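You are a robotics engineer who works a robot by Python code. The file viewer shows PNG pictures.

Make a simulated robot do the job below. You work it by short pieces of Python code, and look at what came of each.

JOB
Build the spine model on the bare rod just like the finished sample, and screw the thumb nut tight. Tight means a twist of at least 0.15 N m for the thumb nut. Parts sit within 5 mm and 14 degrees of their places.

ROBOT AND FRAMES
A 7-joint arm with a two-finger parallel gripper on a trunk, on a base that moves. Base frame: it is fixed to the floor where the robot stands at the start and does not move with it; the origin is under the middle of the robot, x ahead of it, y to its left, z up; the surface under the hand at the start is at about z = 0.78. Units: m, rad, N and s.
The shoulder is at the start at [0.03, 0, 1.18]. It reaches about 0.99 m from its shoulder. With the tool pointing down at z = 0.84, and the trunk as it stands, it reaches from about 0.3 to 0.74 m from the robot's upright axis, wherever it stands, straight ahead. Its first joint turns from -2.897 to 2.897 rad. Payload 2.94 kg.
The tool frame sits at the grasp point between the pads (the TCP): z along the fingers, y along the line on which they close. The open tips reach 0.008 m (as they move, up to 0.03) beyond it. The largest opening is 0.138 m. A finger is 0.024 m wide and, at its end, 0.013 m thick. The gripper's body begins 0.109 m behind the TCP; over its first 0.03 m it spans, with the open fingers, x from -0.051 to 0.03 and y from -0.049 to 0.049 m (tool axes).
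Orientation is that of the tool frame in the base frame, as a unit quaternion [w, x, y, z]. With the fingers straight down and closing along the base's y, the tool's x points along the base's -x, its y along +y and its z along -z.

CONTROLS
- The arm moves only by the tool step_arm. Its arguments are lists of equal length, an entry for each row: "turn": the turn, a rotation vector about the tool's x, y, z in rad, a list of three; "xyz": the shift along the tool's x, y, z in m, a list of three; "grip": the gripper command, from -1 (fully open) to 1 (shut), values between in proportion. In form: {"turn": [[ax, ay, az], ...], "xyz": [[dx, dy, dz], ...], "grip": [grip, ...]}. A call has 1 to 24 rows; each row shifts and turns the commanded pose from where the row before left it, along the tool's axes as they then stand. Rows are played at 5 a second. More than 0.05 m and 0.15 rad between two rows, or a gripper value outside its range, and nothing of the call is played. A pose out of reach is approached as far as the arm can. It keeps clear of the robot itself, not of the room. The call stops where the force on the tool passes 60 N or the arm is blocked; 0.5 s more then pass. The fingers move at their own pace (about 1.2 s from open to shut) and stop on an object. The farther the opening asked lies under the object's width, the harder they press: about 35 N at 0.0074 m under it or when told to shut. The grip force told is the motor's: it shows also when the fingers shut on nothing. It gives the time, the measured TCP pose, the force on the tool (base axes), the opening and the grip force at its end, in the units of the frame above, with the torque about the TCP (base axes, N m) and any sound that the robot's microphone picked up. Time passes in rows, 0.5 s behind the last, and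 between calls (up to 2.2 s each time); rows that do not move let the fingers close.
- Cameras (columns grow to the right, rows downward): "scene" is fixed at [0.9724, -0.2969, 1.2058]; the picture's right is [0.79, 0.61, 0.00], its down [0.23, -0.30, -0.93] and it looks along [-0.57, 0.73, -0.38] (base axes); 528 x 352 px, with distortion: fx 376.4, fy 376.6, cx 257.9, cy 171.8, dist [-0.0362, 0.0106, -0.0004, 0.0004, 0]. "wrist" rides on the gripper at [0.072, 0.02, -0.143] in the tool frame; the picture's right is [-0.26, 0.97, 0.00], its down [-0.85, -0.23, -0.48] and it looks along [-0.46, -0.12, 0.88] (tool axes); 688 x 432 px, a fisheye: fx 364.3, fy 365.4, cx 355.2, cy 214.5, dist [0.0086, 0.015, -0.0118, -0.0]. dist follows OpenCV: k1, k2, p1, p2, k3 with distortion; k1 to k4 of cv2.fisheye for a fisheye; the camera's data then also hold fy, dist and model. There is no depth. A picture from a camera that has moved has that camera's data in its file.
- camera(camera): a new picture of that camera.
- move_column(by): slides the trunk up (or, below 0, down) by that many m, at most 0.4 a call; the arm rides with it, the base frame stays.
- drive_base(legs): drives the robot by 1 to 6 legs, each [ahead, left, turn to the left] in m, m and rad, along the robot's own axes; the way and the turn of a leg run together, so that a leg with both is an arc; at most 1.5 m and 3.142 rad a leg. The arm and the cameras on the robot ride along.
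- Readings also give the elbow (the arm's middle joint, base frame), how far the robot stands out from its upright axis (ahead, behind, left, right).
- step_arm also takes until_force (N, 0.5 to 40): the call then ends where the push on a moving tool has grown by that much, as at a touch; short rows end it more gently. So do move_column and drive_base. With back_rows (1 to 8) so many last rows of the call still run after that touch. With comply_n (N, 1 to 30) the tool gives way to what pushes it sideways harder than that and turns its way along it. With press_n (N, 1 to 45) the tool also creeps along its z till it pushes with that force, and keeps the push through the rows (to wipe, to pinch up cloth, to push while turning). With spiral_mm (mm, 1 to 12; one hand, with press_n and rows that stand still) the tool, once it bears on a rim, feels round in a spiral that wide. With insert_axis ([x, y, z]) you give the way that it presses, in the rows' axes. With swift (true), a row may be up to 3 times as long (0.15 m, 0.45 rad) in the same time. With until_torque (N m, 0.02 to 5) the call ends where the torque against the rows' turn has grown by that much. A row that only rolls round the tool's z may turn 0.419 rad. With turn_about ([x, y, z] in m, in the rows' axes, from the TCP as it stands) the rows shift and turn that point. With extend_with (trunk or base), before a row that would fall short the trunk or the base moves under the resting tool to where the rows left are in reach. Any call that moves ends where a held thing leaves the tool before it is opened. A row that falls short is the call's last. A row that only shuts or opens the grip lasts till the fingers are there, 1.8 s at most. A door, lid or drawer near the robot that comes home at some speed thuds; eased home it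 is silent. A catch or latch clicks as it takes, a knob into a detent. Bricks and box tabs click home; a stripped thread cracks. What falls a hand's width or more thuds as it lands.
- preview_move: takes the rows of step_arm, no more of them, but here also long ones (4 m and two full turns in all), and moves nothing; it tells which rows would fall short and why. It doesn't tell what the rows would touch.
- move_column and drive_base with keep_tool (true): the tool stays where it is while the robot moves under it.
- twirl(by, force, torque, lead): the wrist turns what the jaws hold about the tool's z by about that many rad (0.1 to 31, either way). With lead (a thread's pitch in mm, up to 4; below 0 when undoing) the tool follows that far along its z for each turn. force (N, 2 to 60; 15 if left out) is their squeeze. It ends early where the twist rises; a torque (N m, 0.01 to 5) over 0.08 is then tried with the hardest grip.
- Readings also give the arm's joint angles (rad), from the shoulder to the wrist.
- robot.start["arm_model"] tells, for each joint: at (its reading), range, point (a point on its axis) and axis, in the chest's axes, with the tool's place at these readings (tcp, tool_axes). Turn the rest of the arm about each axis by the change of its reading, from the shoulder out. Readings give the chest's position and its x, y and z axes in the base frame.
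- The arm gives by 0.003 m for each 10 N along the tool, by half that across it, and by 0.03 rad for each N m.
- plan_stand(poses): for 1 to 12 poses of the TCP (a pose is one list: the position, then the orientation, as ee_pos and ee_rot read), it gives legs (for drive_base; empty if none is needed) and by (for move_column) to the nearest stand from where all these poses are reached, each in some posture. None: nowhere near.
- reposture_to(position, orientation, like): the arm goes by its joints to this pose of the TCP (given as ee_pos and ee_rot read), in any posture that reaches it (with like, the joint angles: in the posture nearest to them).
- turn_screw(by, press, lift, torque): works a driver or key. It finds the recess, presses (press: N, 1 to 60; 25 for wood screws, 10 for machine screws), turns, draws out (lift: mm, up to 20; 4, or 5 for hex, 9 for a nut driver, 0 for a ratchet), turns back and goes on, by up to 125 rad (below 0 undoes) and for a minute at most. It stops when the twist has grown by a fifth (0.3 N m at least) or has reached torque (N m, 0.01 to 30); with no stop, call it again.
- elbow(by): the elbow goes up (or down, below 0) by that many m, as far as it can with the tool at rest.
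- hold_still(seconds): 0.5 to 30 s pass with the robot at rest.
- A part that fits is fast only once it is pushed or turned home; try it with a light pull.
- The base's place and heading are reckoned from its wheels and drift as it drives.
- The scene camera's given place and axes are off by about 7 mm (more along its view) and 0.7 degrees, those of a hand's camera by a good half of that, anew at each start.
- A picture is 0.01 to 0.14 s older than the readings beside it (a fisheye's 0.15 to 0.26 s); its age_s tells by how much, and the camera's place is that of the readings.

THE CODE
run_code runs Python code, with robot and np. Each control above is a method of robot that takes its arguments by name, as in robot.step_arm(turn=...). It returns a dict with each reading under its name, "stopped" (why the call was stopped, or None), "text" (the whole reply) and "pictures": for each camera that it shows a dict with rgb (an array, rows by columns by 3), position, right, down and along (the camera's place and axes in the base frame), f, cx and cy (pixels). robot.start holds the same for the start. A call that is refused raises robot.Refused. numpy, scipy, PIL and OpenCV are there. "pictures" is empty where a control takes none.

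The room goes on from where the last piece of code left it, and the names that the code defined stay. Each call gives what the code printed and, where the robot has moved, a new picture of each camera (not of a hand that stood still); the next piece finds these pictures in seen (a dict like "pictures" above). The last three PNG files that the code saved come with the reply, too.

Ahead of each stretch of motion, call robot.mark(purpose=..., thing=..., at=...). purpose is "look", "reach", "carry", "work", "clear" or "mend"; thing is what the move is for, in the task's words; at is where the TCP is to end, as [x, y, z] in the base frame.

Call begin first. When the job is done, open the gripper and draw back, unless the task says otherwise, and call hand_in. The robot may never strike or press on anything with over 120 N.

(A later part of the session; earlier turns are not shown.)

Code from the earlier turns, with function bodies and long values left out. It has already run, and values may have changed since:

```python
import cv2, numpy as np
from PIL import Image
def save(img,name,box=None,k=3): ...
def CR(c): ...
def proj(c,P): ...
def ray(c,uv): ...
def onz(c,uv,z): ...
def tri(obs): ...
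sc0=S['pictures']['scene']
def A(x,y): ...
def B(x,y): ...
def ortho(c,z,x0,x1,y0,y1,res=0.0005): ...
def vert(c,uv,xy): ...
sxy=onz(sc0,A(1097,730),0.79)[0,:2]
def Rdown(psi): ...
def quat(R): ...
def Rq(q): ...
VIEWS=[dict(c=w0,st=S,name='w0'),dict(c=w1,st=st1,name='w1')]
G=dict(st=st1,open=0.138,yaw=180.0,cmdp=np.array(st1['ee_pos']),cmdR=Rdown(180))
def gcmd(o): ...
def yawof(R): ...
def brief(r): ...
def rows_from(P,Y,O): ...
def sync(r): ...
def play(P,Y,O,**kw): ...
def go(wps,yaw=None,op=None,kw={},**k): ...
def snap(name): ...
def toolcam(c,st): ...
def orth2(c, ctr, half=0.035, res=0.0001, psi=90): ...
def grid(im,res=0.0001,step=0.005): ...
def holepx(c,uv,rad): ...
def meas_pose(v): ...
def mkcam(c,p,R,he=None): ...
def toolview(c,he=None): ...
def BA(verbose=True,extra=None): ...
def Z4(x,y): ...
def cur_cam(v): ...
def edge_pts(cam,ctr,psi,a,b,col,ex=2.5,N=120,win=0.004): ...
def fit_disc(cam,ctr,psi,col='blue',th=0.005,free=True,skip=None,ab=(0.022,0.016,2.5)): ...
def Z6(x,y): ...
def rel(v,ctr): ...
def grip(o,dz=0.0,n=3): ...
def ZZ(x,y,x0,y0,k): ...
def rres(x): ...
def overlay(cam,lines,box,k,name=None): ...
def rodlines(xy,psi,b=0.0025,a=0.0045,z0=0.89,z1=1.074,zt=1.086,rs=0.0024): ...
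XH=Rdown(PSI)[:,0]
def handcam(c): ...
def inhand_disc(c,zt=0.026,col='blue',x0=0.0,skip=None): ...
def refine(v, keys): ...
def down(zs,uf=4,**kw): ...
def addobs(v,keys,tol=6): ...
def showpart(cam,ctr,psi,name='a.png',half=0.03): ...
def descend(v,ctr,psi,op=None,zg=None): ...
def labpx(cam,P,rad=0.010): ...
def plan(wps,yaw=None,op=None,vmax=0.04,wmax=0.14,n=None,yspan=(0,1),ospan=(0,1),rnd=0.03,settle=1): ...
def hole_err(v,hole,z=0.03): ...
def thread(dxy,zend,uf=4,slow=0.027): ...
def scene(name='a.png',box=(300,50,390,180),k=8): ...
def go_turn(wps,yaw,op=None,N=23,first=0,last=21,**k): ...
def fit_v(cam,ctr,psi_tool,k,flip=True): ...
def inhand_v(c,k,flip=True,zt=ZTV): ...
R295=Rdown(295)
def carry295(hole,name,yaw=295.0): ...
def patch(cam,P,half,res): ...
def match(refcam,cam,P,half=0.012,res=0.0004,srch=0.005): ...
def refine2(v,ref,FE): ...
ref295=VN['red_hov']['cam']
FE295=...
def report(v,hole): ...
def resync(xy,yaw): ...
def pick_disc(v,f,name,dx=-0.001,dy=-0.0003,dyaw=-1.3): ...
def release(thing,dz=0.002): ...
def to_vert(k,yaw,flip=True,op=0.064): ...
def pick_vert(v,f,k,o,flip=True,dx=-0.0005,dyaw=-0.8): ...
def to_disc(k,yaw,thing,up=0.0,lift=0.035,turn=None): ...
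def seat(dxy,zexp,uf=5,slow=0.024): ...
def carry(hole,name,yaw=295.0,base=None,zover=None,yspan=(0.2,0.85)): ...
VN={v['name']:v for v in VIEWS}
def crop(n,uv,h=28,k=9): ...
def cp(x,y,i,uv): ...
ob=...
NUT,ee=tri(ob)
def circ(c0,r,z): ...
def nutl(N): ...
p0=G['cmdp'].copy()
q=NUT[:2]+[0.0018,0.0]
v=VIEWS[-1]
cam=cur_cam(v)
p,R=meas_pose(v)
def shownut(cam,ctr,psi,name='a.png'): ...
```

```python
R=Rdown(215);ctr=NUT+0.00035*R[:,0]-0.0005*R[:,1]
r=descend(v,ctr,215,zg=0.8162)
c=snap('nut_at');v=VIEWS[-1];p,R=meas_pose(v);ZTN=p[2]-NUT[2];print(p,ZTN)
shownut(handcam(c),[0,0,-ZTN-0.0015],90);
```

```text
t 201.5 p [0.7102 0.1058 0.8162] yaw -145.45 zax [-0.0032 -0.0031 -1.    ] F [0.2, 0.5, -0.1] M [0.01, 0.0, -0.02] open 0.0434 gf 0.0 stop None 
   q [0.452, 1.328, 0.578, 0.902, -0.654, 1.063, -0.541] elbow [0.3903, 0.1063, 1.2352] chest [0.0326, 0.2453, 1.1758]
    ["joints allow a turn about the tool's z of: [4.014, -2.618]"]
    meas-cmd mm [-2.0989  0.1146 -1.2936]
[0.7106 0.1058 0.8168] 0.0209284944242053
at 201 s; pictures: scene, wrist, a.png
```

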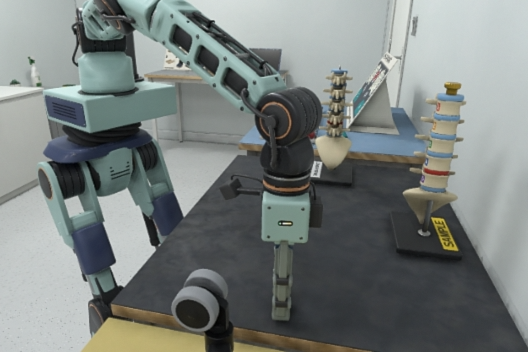

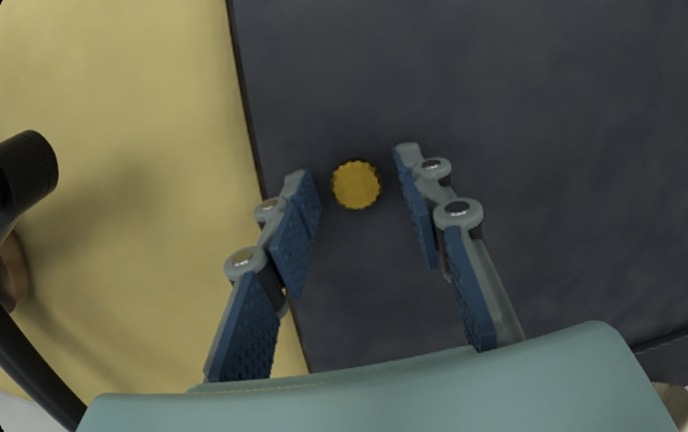

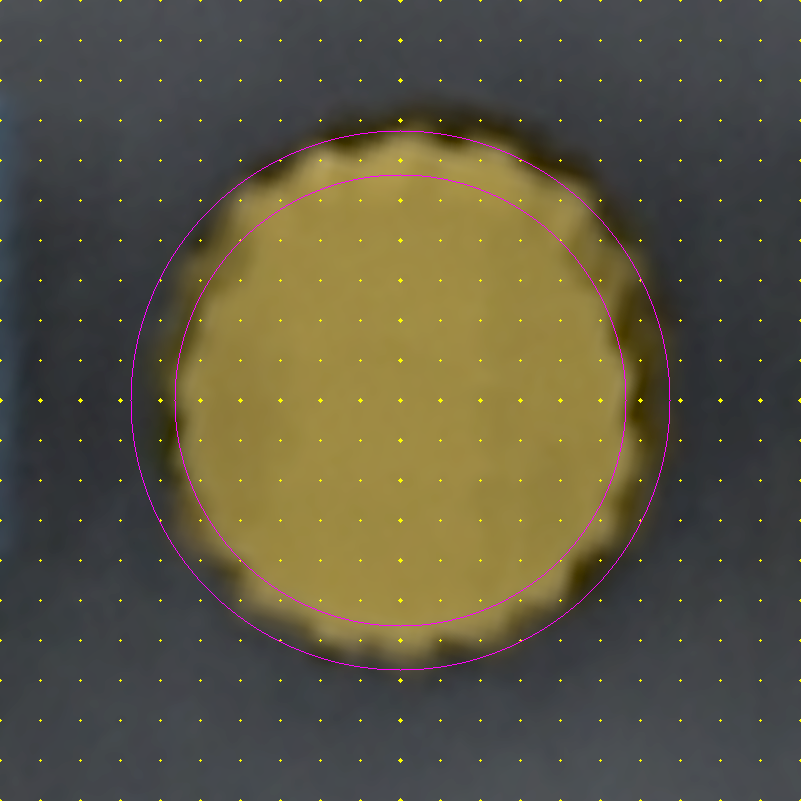

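```python
r=grip(0.0215,0,3);c=snap('nut_grip');im=shownut(handcam(c),[0,0,-ZTN-0.0015],90,None)
assert 0.023<r['opening']<0.029
robot.mark(purpose='carry',thing='thumb nut',at=[0.499,0.671,1.125])
hole=np.array([0.0002,0.0002])
c=carry(hole,'nut_over',zover=1.0867+0.0405+0.006);v=VIEWS[-1]
Image.fromarray(np.hstack([im,shownut(handcam(c),[0,0,-ZTN-0.0015],90,None)])).save('a.png')
refine2(v,ref295,FE295);e=report(v,hole);print(hole,G['cmdp'],v['pose'][1][:,2])
scene('b.png',(320,45,360,90),20);
```

```text
t 202.6 p [0.7102 0.1059 0.8161] yaw -145.45 zax [-0.0032 -0.0031 -1.    ] F [1.3, 0.7, -0.5] M [0.0, 0.0, 0.0] open 0.0262 gf 13.8 stop None 
   q [0.452, 1.328, 0.578, 0.902, -0.656, 1.063, -0.539] elbow [0.3903, 0.1063, 1.2352] chest [0.0326, 0.2453, 1.1758]
    ['mean force: [-0.16, -0.02, -0.22]', "joints allow a turn about the tool's z of: [4.014, -2.618]"]
    meas-cmd mm [-2.0989  0.2146 -1.3936]
t 207.0 p [0.4999 0.6712 1.1331] yaw -65.19 zax [ 0.0038  0.0023 -1.    ] F [-0.4, -0.2, -0.8] M [0.01, -0.01, 0.0] open 0.0262 gf 13.7 stop None 
   q [-0.318, 0.88, 0.988, 1.045, -0.7, 1.522, -0.878] elbow [0.3275, 0.3616, 1.3961] chest [0.0332, 0.2448, 1.1806]
    ["joints allow a turn about the tool's z of: [4.189, -2.269]"]
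    meas-cmd mm [ 1.5033  0.6342 -0.1   ]
nut_over n 12 d [-0.7 -0.  -0.9 -1.4  0.2 -1. ] rms 0.11
   err tool mm 0.10 0.92 pose-cmd [ 1.6247  0.782  -0.9593] yaw -65.22
[0.0002 0.0002] [0.4984 0.6706 1.1332] [ 0.0025 -0.0005 -1.    ]
at 207 s; pictures: scene, wrist, a.png, b.png
```

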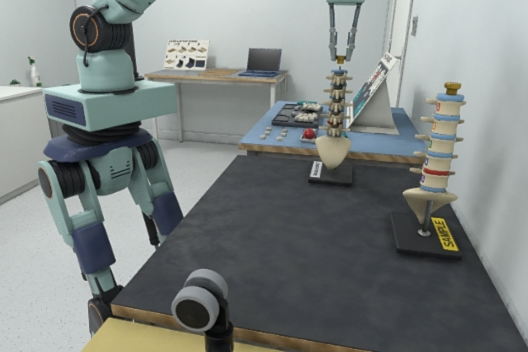

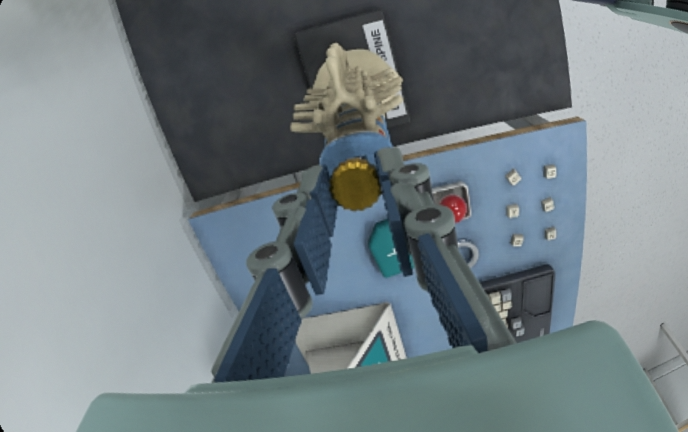

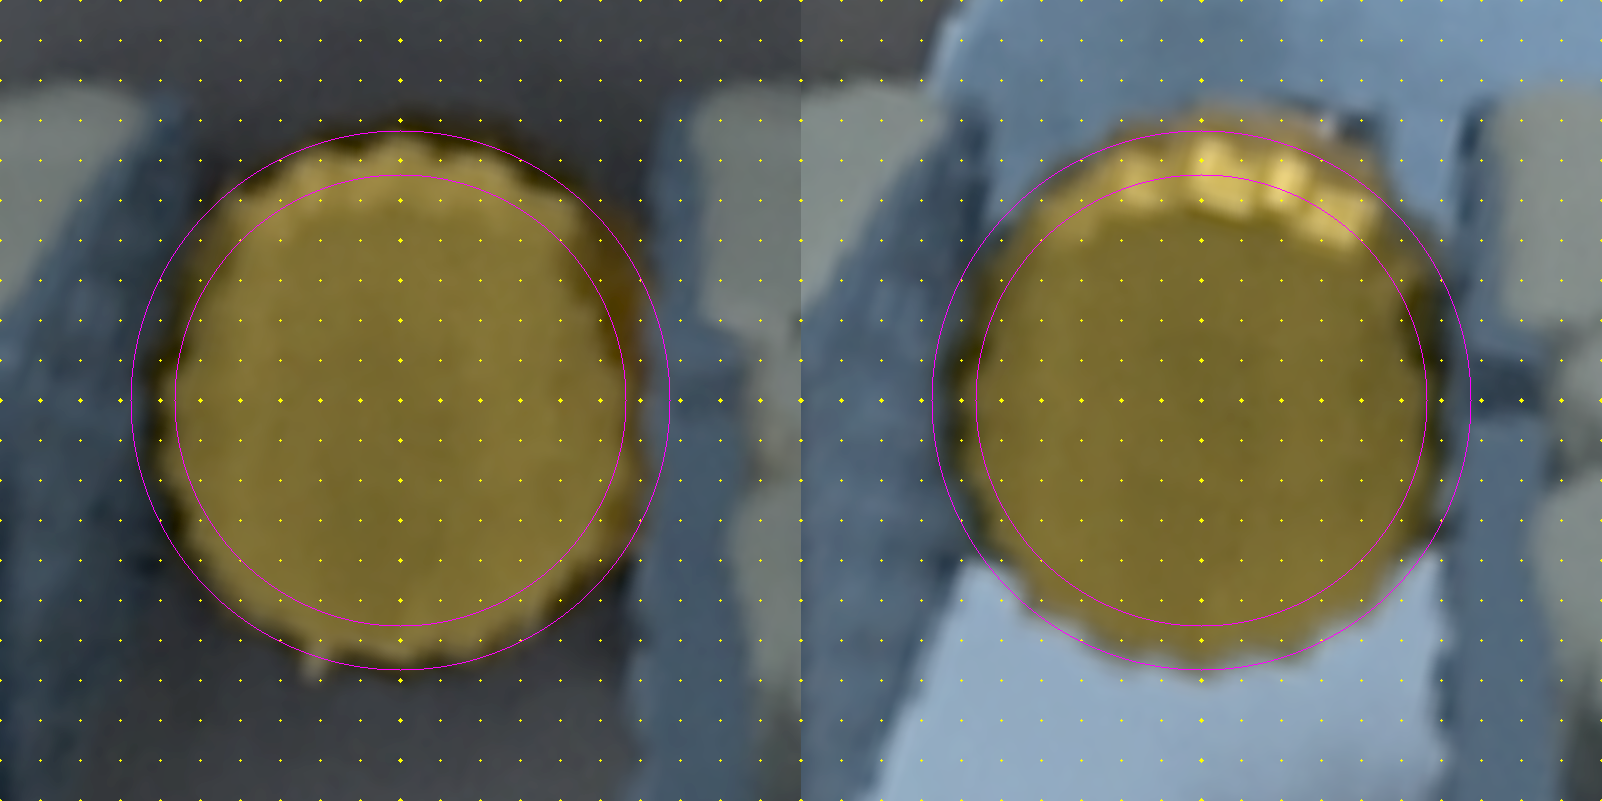

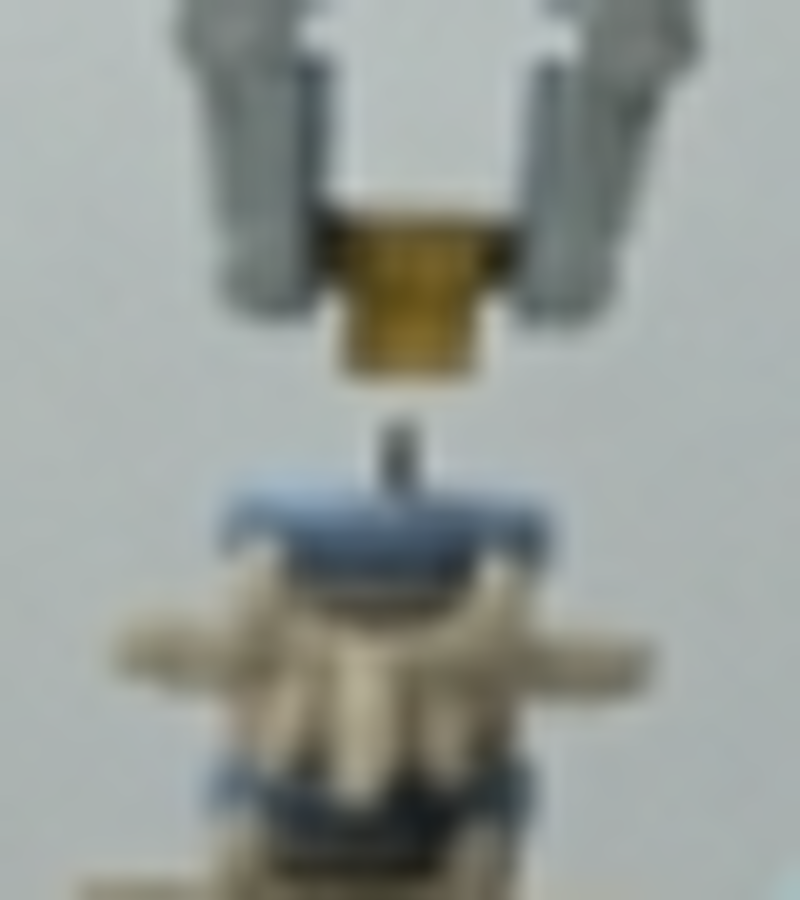

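```python
xy=G['cmdp'][:2]+(R295@np.array([0.0003,0.0009,0]))[:2];z0=G['cmdp'][2]
zs=z0-np.r_[0.001,0.003,0.003+0.001*np.arange(1,17)]
P=np.array([np.r_[xy,z] for z in zs]);r=play(P,np.full(len(P),295.0),np.full(len(P),0.0215),until_force=3)
if r['stopped']: resync(xy,295.0)
c=snap('nut_on');shownut(handcam(c),[0,0,-ZTN-0.0015],90);scene('b.png',(320,45,360,90),20);
```

```text
t 210.3 p [0.4992 0.6701 1.1211] yaw -65.19 zax [ 0.0072  0.0001 -1.    ] F [0.2, 0.1, -0.6] M [0.03, -0.03, -0.04] open 0.0262 gf 13.3 stop stopped in row 14: the force on the tool changed by as much as was asked; the commanded pose now lies on the row's line, as far along as the tool got 
   q [-0.309, 0.883, 0.983, 1.079, -0.702, 1.491, -0.869] elbow [0.3325, 0.3602, 1.3965] chest [0.0332, 0.2448, 1.1806]
    ["joints allow a turn about the tool's z of: [4.189, -2.269]", "stopped in row 14: the force on the tool changed by as much as was asked; the commanded pose now lies on the row's line, as far along as the tool got"]
    meas-cmd mm [0. 0. 0.]
at 210 s; pictures: scene, wrist, a.png, b.png
```

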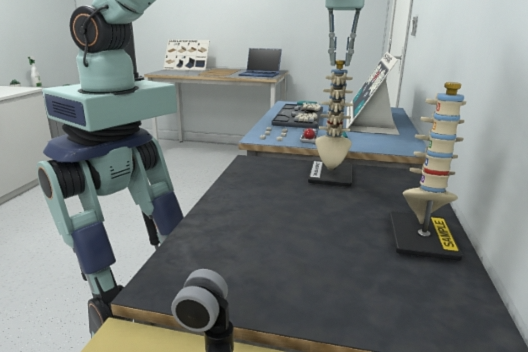

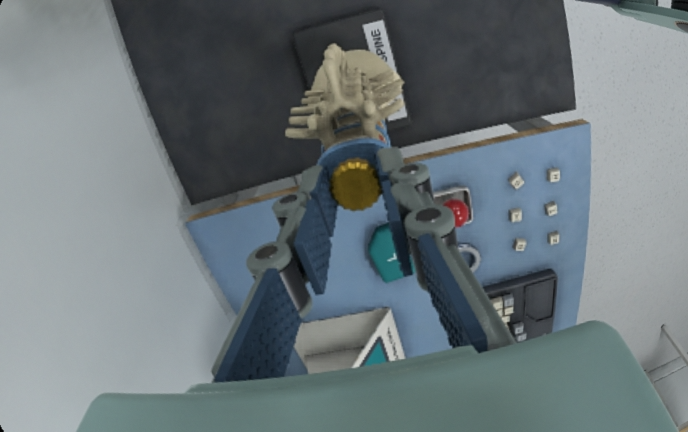

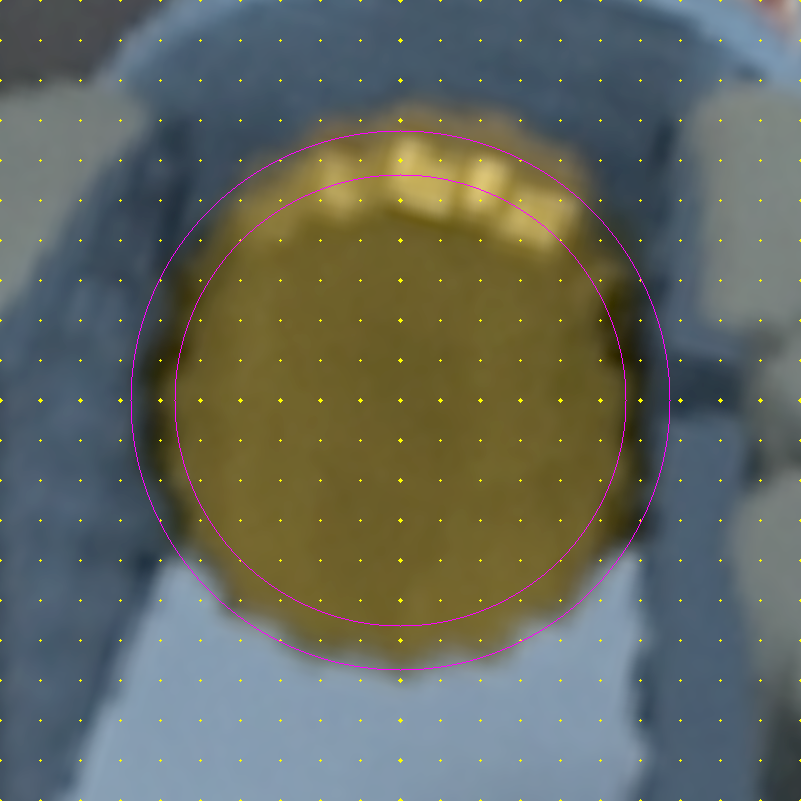

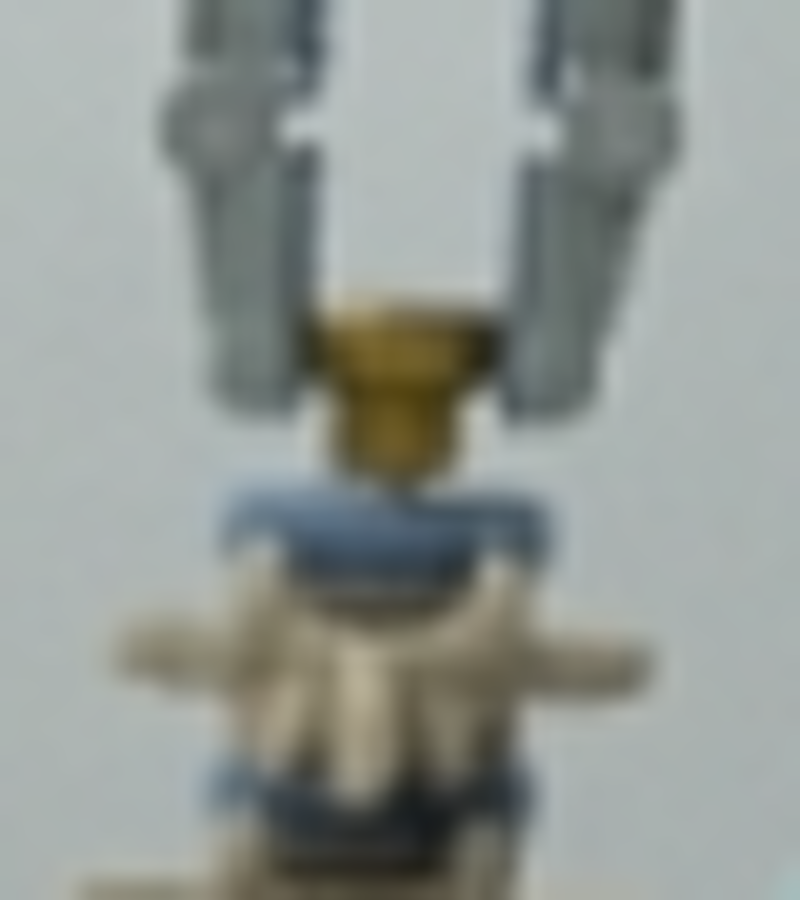

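```python
robot.mark(purpose='work',thing='thumb nut',at=[0.499,0.670,1.117])
tr=[0.0,0.0,0.2]+[0.38]*9+[0.2]
r=robot.step_arm(turn=[[0,0,a] for a in tr],xyz=[[0,0,0]]*len(tr),grip=[gcmd(0.0215)]*len(tr),press_n=3,until_torque=0.1);G['st']=r;brief(r)
c=snap('nut_t1');shownut(handcam(c),[0,0,-ZTN-0.0015],90);scene('b.png',(320,45,360,90),20);
```

```text
t 213.5 p [0.4987 0.6713 1.1203] yaw 75.71 zax [ 0.0007  0.0056 -1.    ] F [1.4, 3.0, 1.5] M [0.02, -0.01, 0.02] open 0.0262 gf 13.5 stop None 
   q [-0.686, 0.703, 0.157, 1.087, -0.099, 1.351, 2.648] elbow [0.2577, 0.4128, 1.4326] chest [0.0332, 0.2449, 1.1806]
    ["joints allow a turn about the tool's z of: [0.524, -6.109]"]
at 214 s; pictures: scene, wrist, a.png, b.png
```

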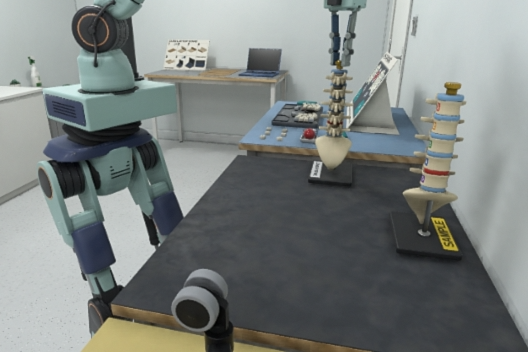

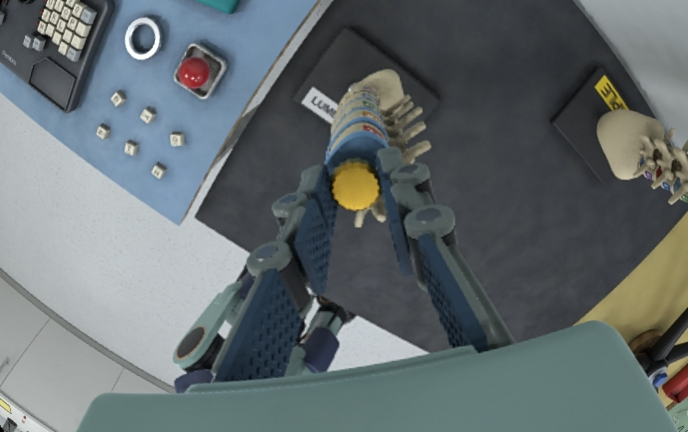

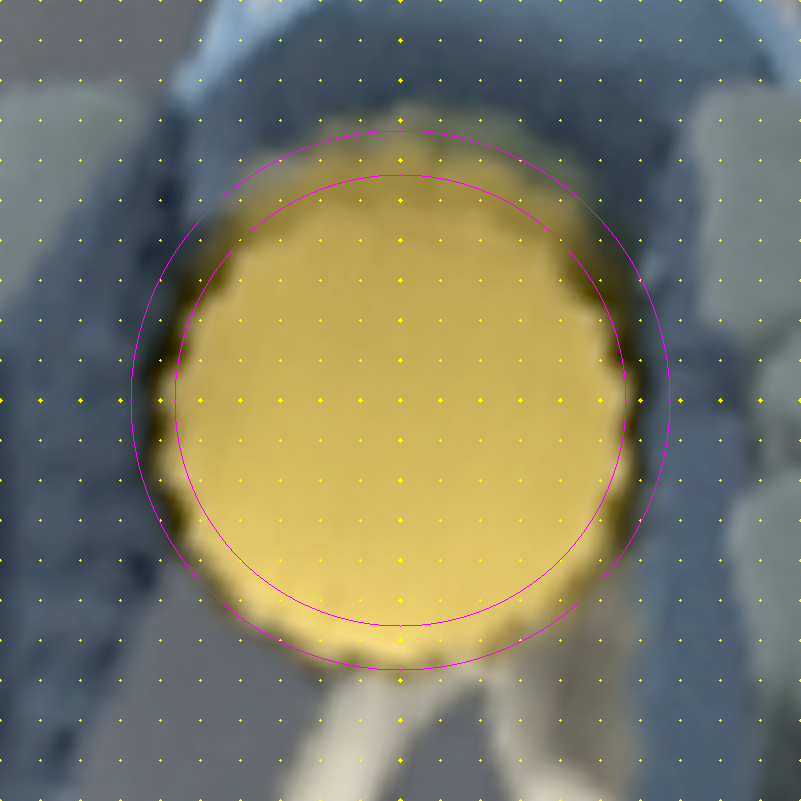

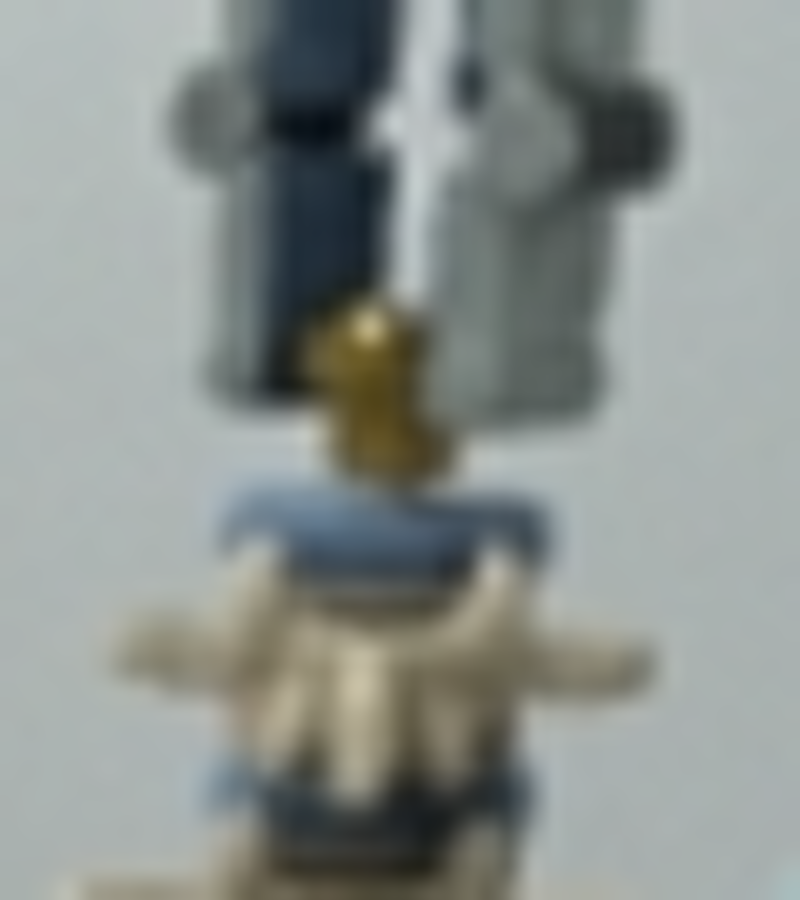

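```python
r=robot.twirl(by=31,force=15,torque=0.25,lead=0.8);G['st']=r;print(r['text'])
c=snap('nut_t2');shownut(handcam(c),[0,0,-ZTN-0.0015],90);scene('b.png',(320,45,360,90),20);
```

```text
time_s: 278.1
ee_pos: [0.5005, 0.6701, 1.1186]
ee_rot: [0.001, 0.844, 0.536, 0.001]
contact_force: [0.2, -0.2, -0.3]
mean force: [0.21, 0.12, -0.13]
moment: [0.02, -0.01, -0.01]
opening: 0.0384
grip_force: 0.1
joint angles: [-0.915, 0.717, -0.264, 1.084, 0.175, 1.358, 2.686]
elbow: [0.2283, 0.4478, 1.429]
trunk travel left (down, up): [-0.401, 0.053]
robot x, y, heading: [0.0313, 0.2447, -0.0]
stands out: [0.537, 0.283, 0.506, 0.283]
chest position: [0.0332, 0.2448, 1.1806]
chest axes: [[1.0, 0.0003, 0.0], [-0.0003, 1.0, 0.0], [0.0, 0.0, 1.0]]
fingers rolled: 19.024
strokes: 7
at 278 s; pictures: scene, wrist, a.png, b.png
```

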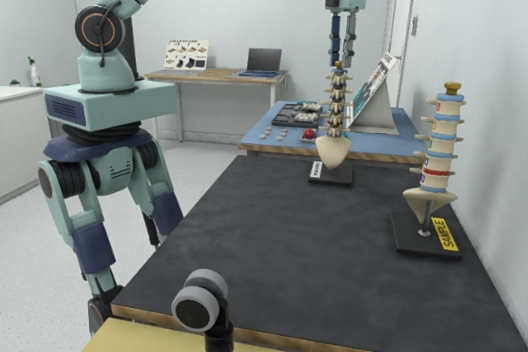

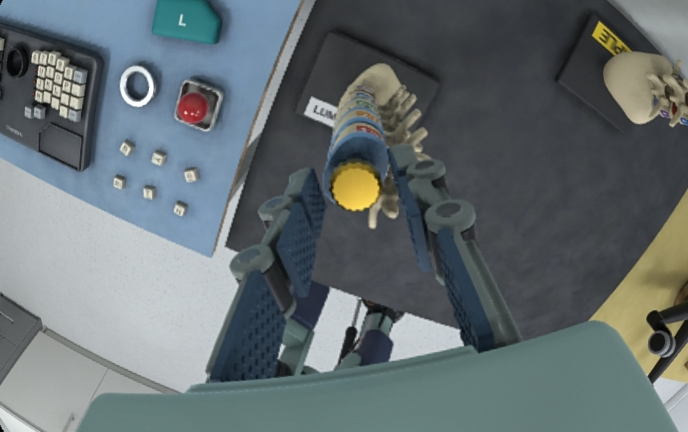

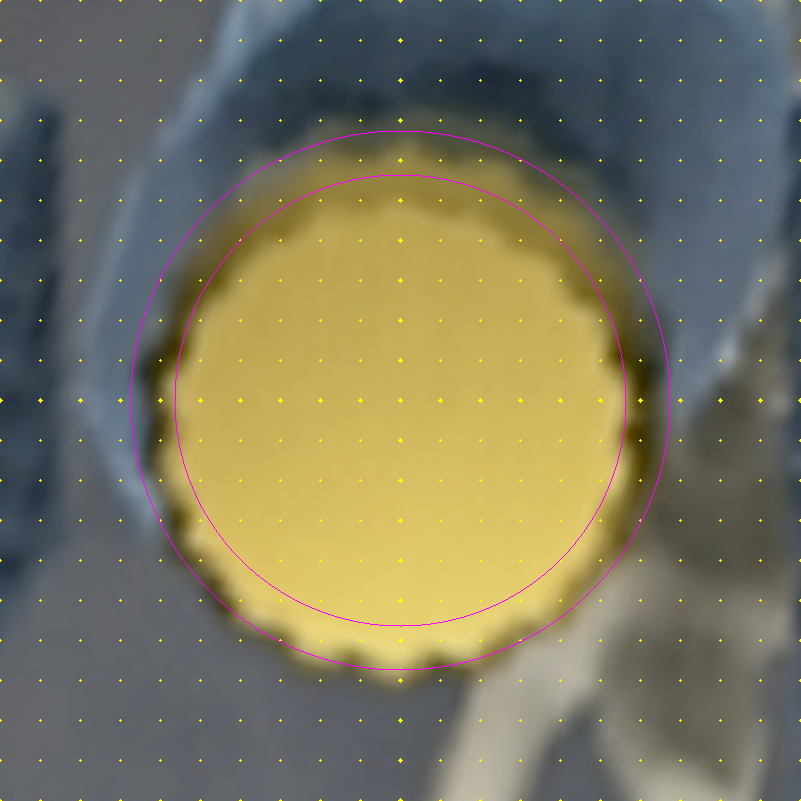

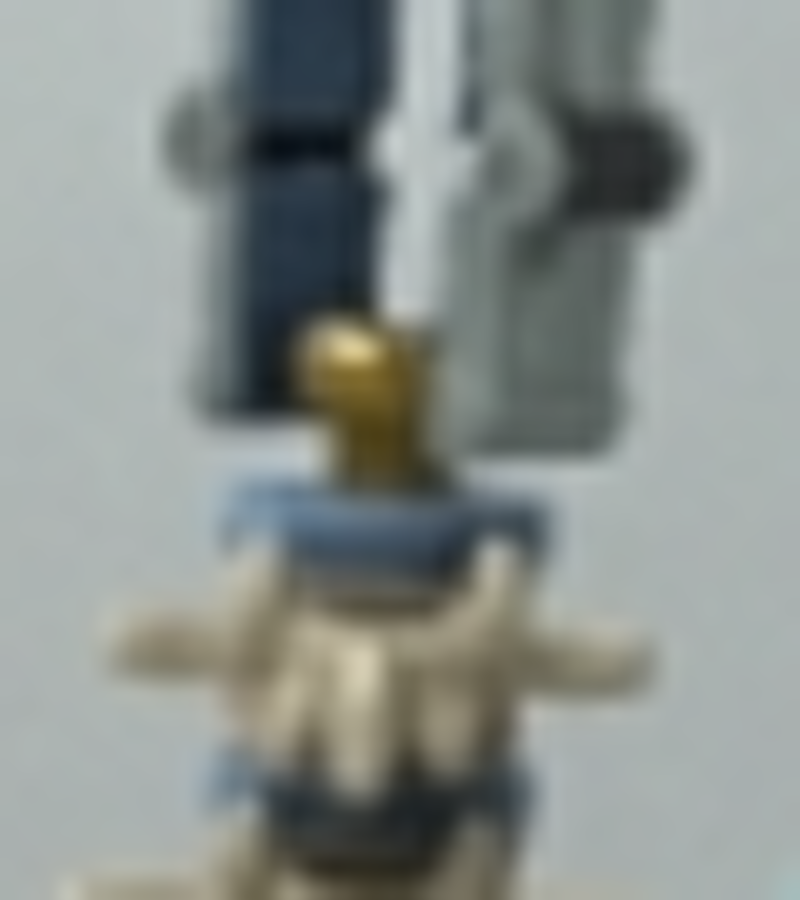

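```python
print(r['stopped'],[k for k in r.keys()])
r=robot.twirl(by=15,force=15,torque=0.25,lead=0.8);G['st']=r;print(r['text'],r['stopped'])
c=snap('nut_t3');shownut(handcam(c),[0,0,-ZTN-0.0015],90);scene('b.png',(320,45,360,90),20);
```

```text
None ['stopped', 'text', 'time_s', 'ee_pos', 'ee_rot', 'contact_force', 'mean force', 'moment', 'opening', 'grip_force', 'joint angles', 'elbow', 'trunk travel left (down, up)', 'robot x, y, heading', 'stands out', 'chest position', 'chest axes', 'fingers rolled', 'strokes', 'pictures']
time_s: 317.3
ee_pos: [0.4993, 0.6711, 1.1171]
ee_rot: [-0.002, -0.475, 0.88, -0.002]
contact_force: [-0.3, -0.4, -0.1]
mean force: [-0.12, -0.07, -0.3]
moment: [0.0, -0.03, -0.01]
opening: 0.038
grip_force: 0.0
joint angles: [-0.62, 0.726, 0.291, 1.077, -0.199, 1.368, -0.108]
elbow: [0.2733, 0.4085, 1.429]
trunk travel left (down, up): [-0.401, 0.053]
robot x, y, heading: [0.0313, 0.2447, -0.0]
stands out: [0.522, 0.283, 0.477, 0.283]
chest position: [0.0332, 0.2448, 1.1806]
chest axes: [[1.0, 0.0003, 0.0], [-0.0003, 1.0, 0.0], [0.0, 0.0, 1.0]]
fingers rolled: 3.211
strokes: 5
stopped: the twist at the wrist rose to the torque asked for the twist at the wrist rose to the torque asked for
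at 317 s; pictures: scene, wrist, a.png, b.png
```

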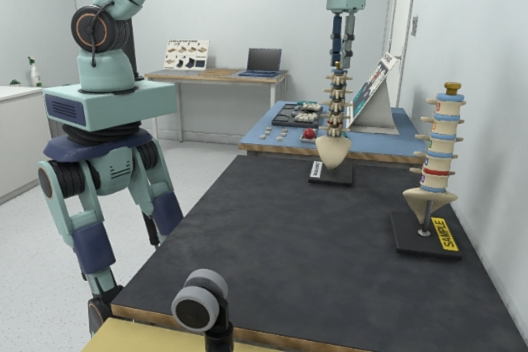

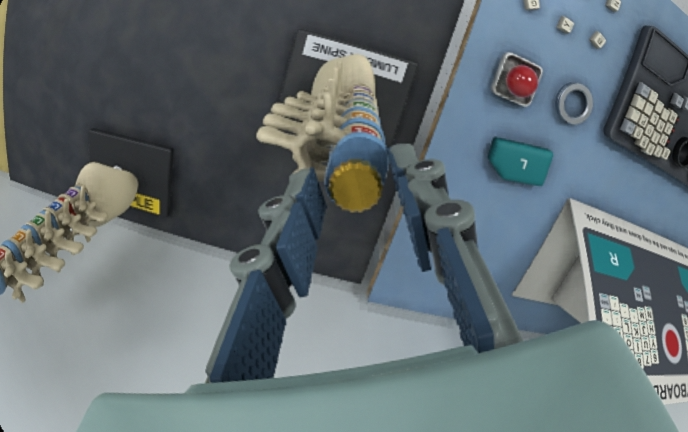

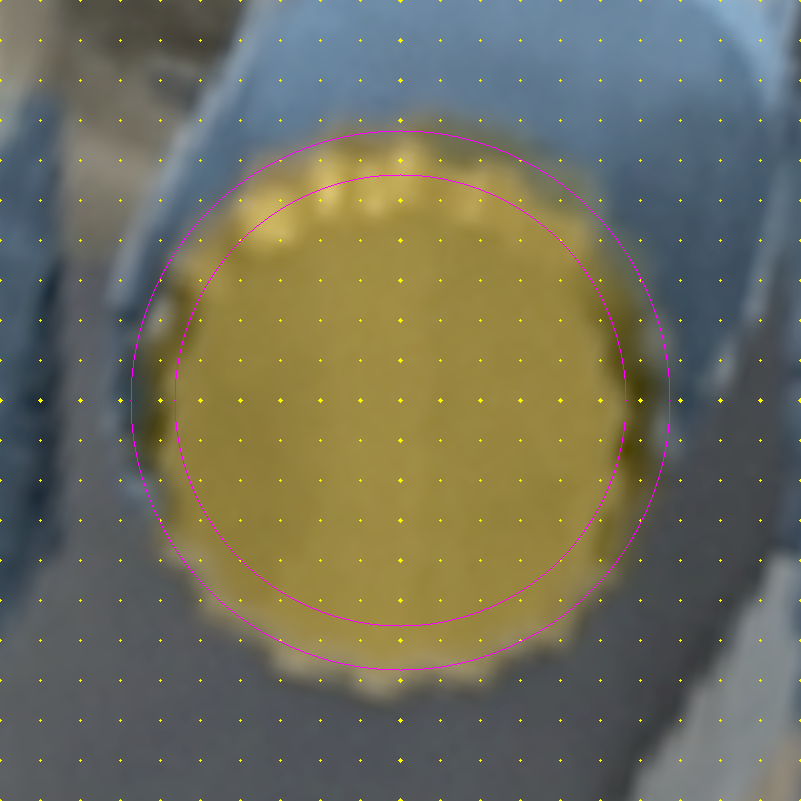

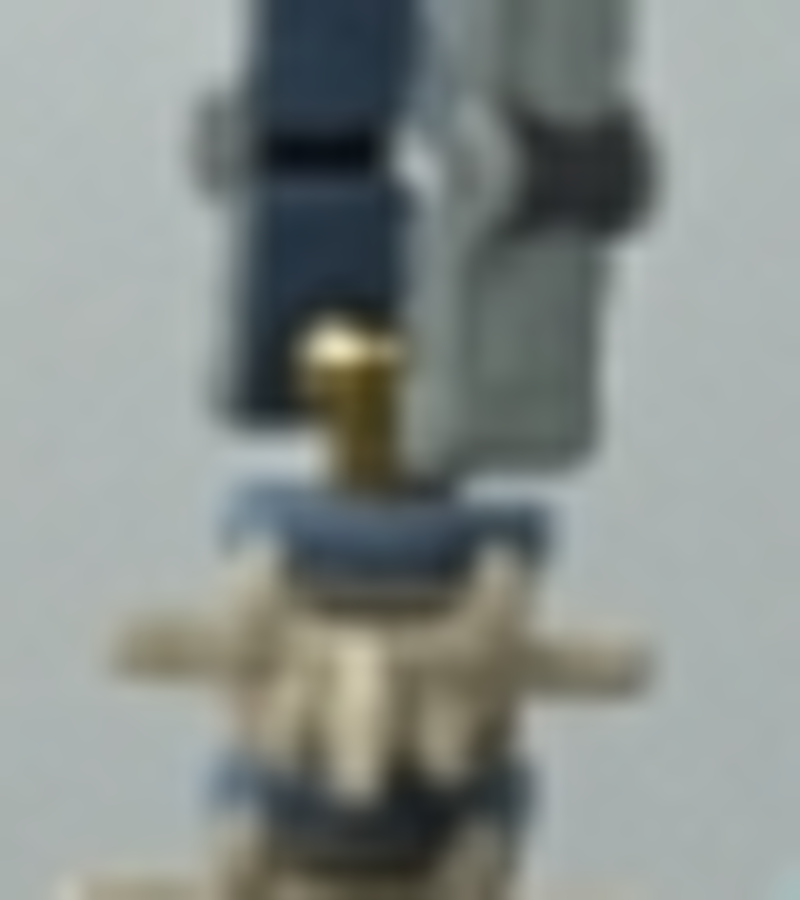

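```python
G['yaw']=236.7;sync(r);G['cmdR']=Rdown(G['yaw']);G['open']=0.038
p0=G['cmdp'].copy();tgt=np.array([0.39,0.56,1.18])
robot.mark(purpose='clear',thing='thumb nut',at=tgt.tolist())
r=go([p0+[0,0,0.06],tgt],yaw=205,op=0.138,yspan=(0.3,1),ospan=(0.0,0.8),vmax=0.03,rnd=0.03)
c=snap('end');sc=robot.camera(camera='scene')['pictures']['scene']
save(sc['rgb'],'a.png',(300,50,490,270),6)
save(c['rgb'],'b.png',(300,150,620,400),4)
```

```text
t 319.7 p [0.3896 0.5597 1.1821] yaw -155.18 zax [ 0.002   0.0004 -1.    ] F [0.0, -0.7, 0.1] M [0.01, -0.01, 0.04] open 0.1376 gf 0.0 stop None 
   q [-0.574, 0.215, 0.227, 1.669, -0.051, 1.264, 0.377] elbow [0.1518, 0.3115, 1.5237] chest [0.0332, 0.2447, 1.1806]
    ["joints allow a turn about the tool's z of: [2.618, -3.491]"]
    meas-cmd mm [-0.4 -0.3  2.1]
at 320 s; pictures: scene, wrist, a.png, b.png
```

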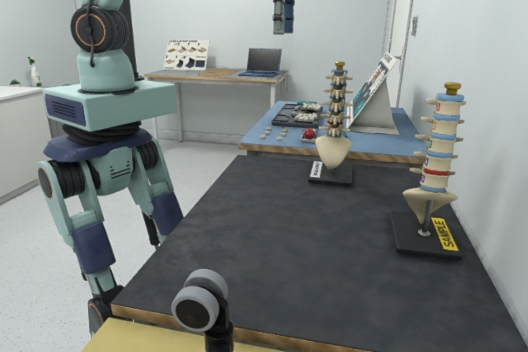

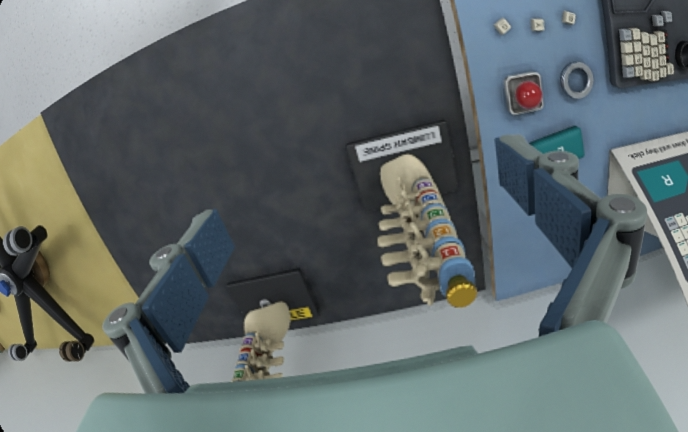

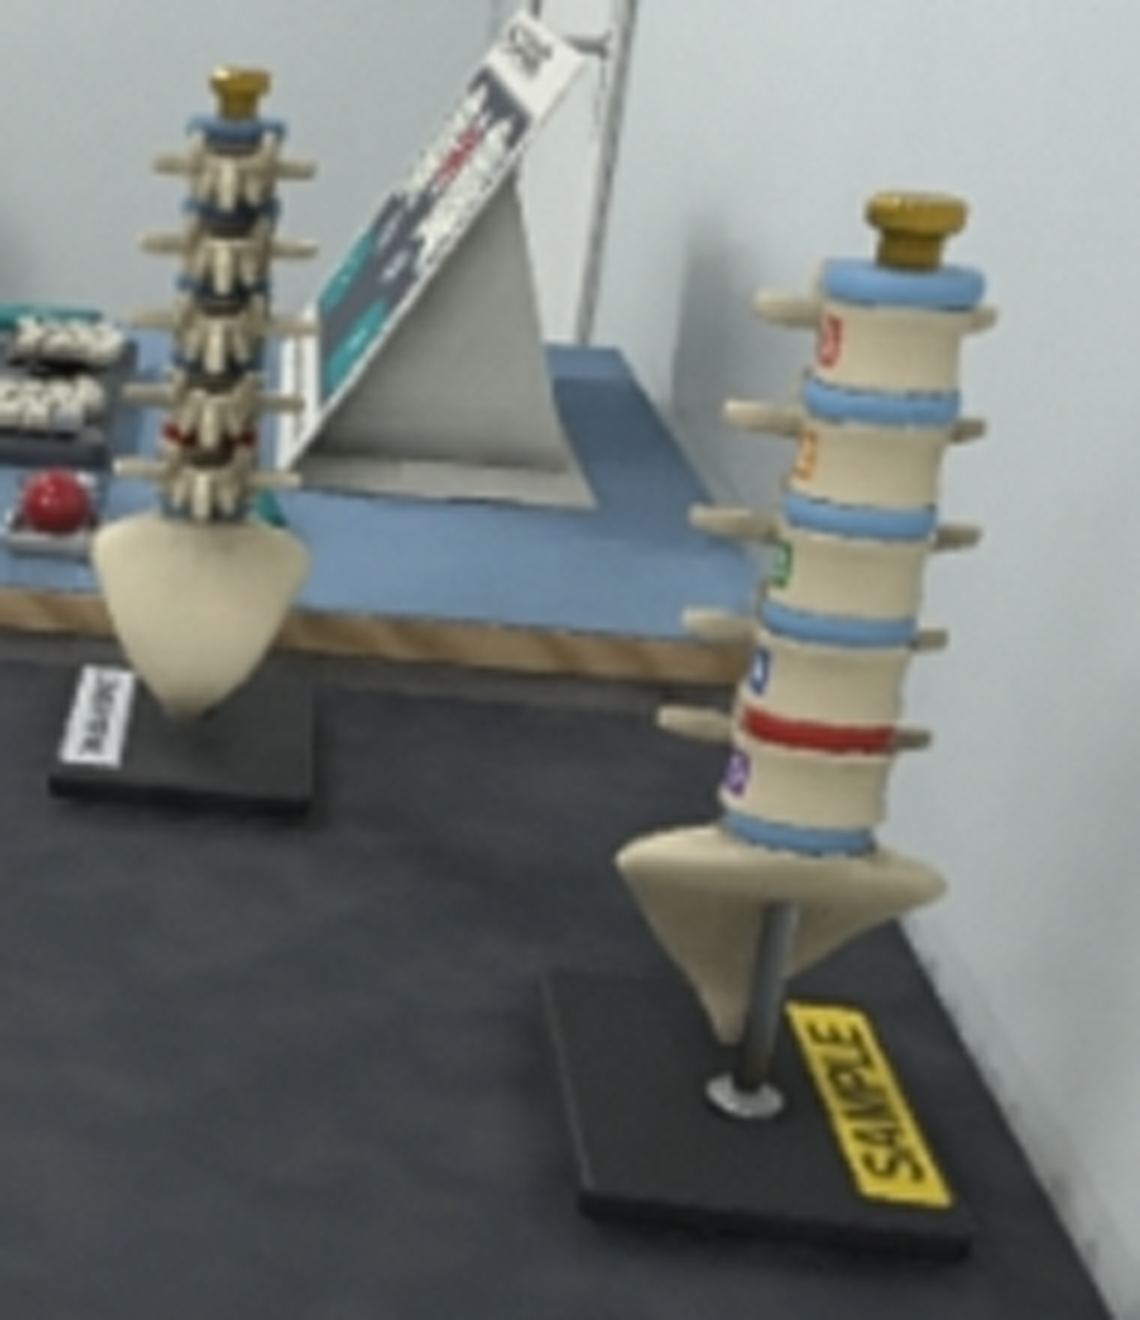

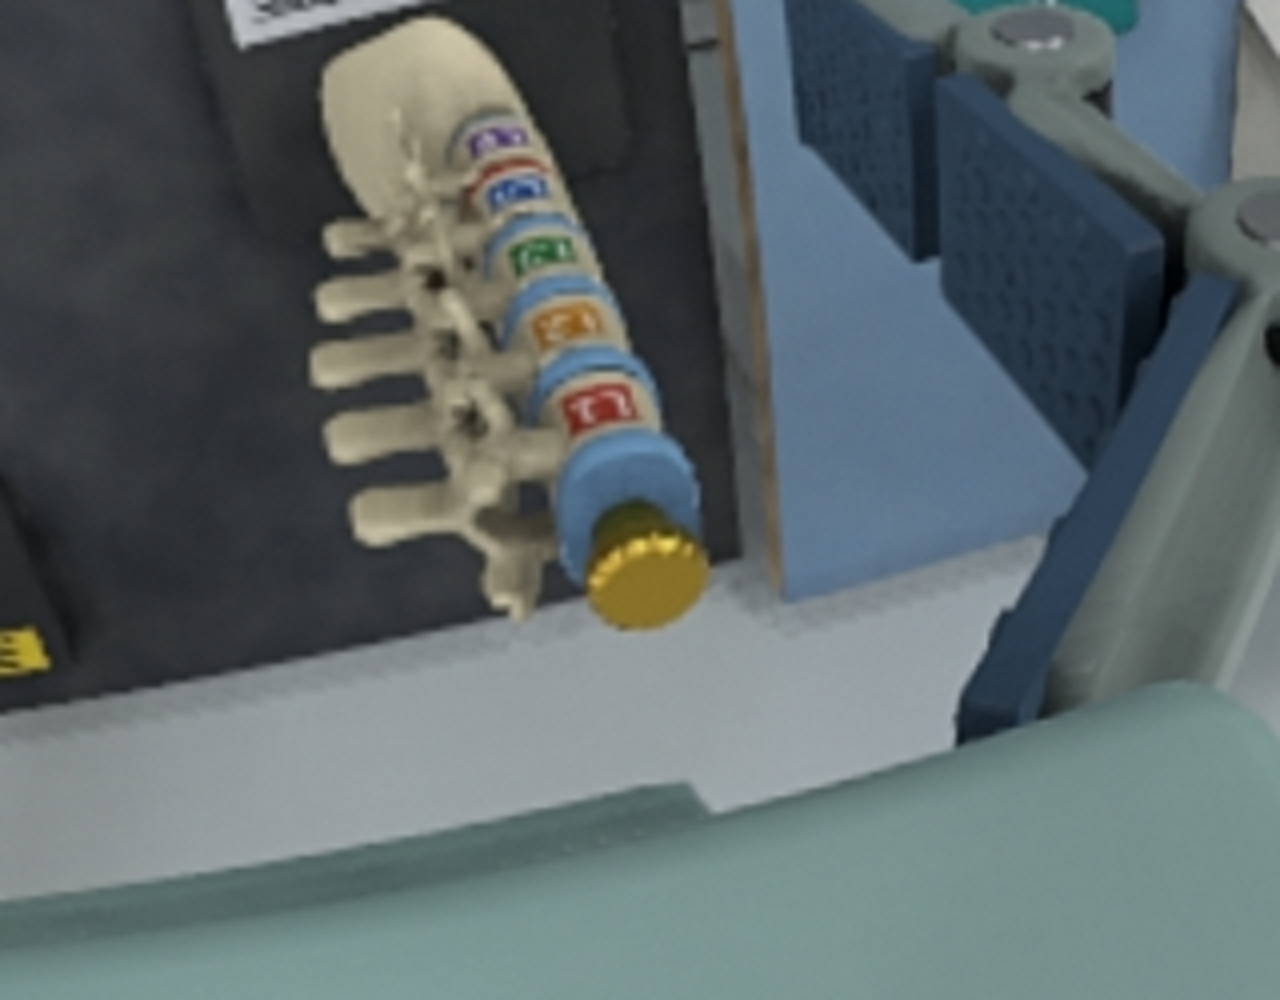

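```python
print('built nut top',vert(sc,ZZ(241,72,300,50,6),(0.501,0.675))[2],' sample nut top',vert(sc,ZZ(917,199,300,50,6),sxy)[2])
print('built nut foot',vert(sc,ZZ(238,117,300,50,6),(0.501,0.675))[2],' sample nut foot',vert(sc,ZZ(909,264,300,50,6),sxy)[2])
print('sample shift px',cv2.phaseCorrelate(sc0['rgb'][75:265,385:480].mean(2),sc['rgb'][75:265,385:480].mean(2))[0],'stand shift px',cv2.phaseCorrelate(sc0['rgb'][140:190,302:360].mean(2),sc['rgb'][140:190,302:360].mean(2))[0])
```

```text
built nut top 1.100652235267151  sample nut top 1.1017586048143664
built nut foot 1.0807591011645223  sample nut foot 1.082292477849321
sample shift px (0.005048566253982756, -0.02150987827322126) stand shift px (-0.12866442262629008, 0.09294748050275459)
at 320 s; pictures: none, as the robot has not moved
```

Request:
hand_in()

```text
Handed in.
```

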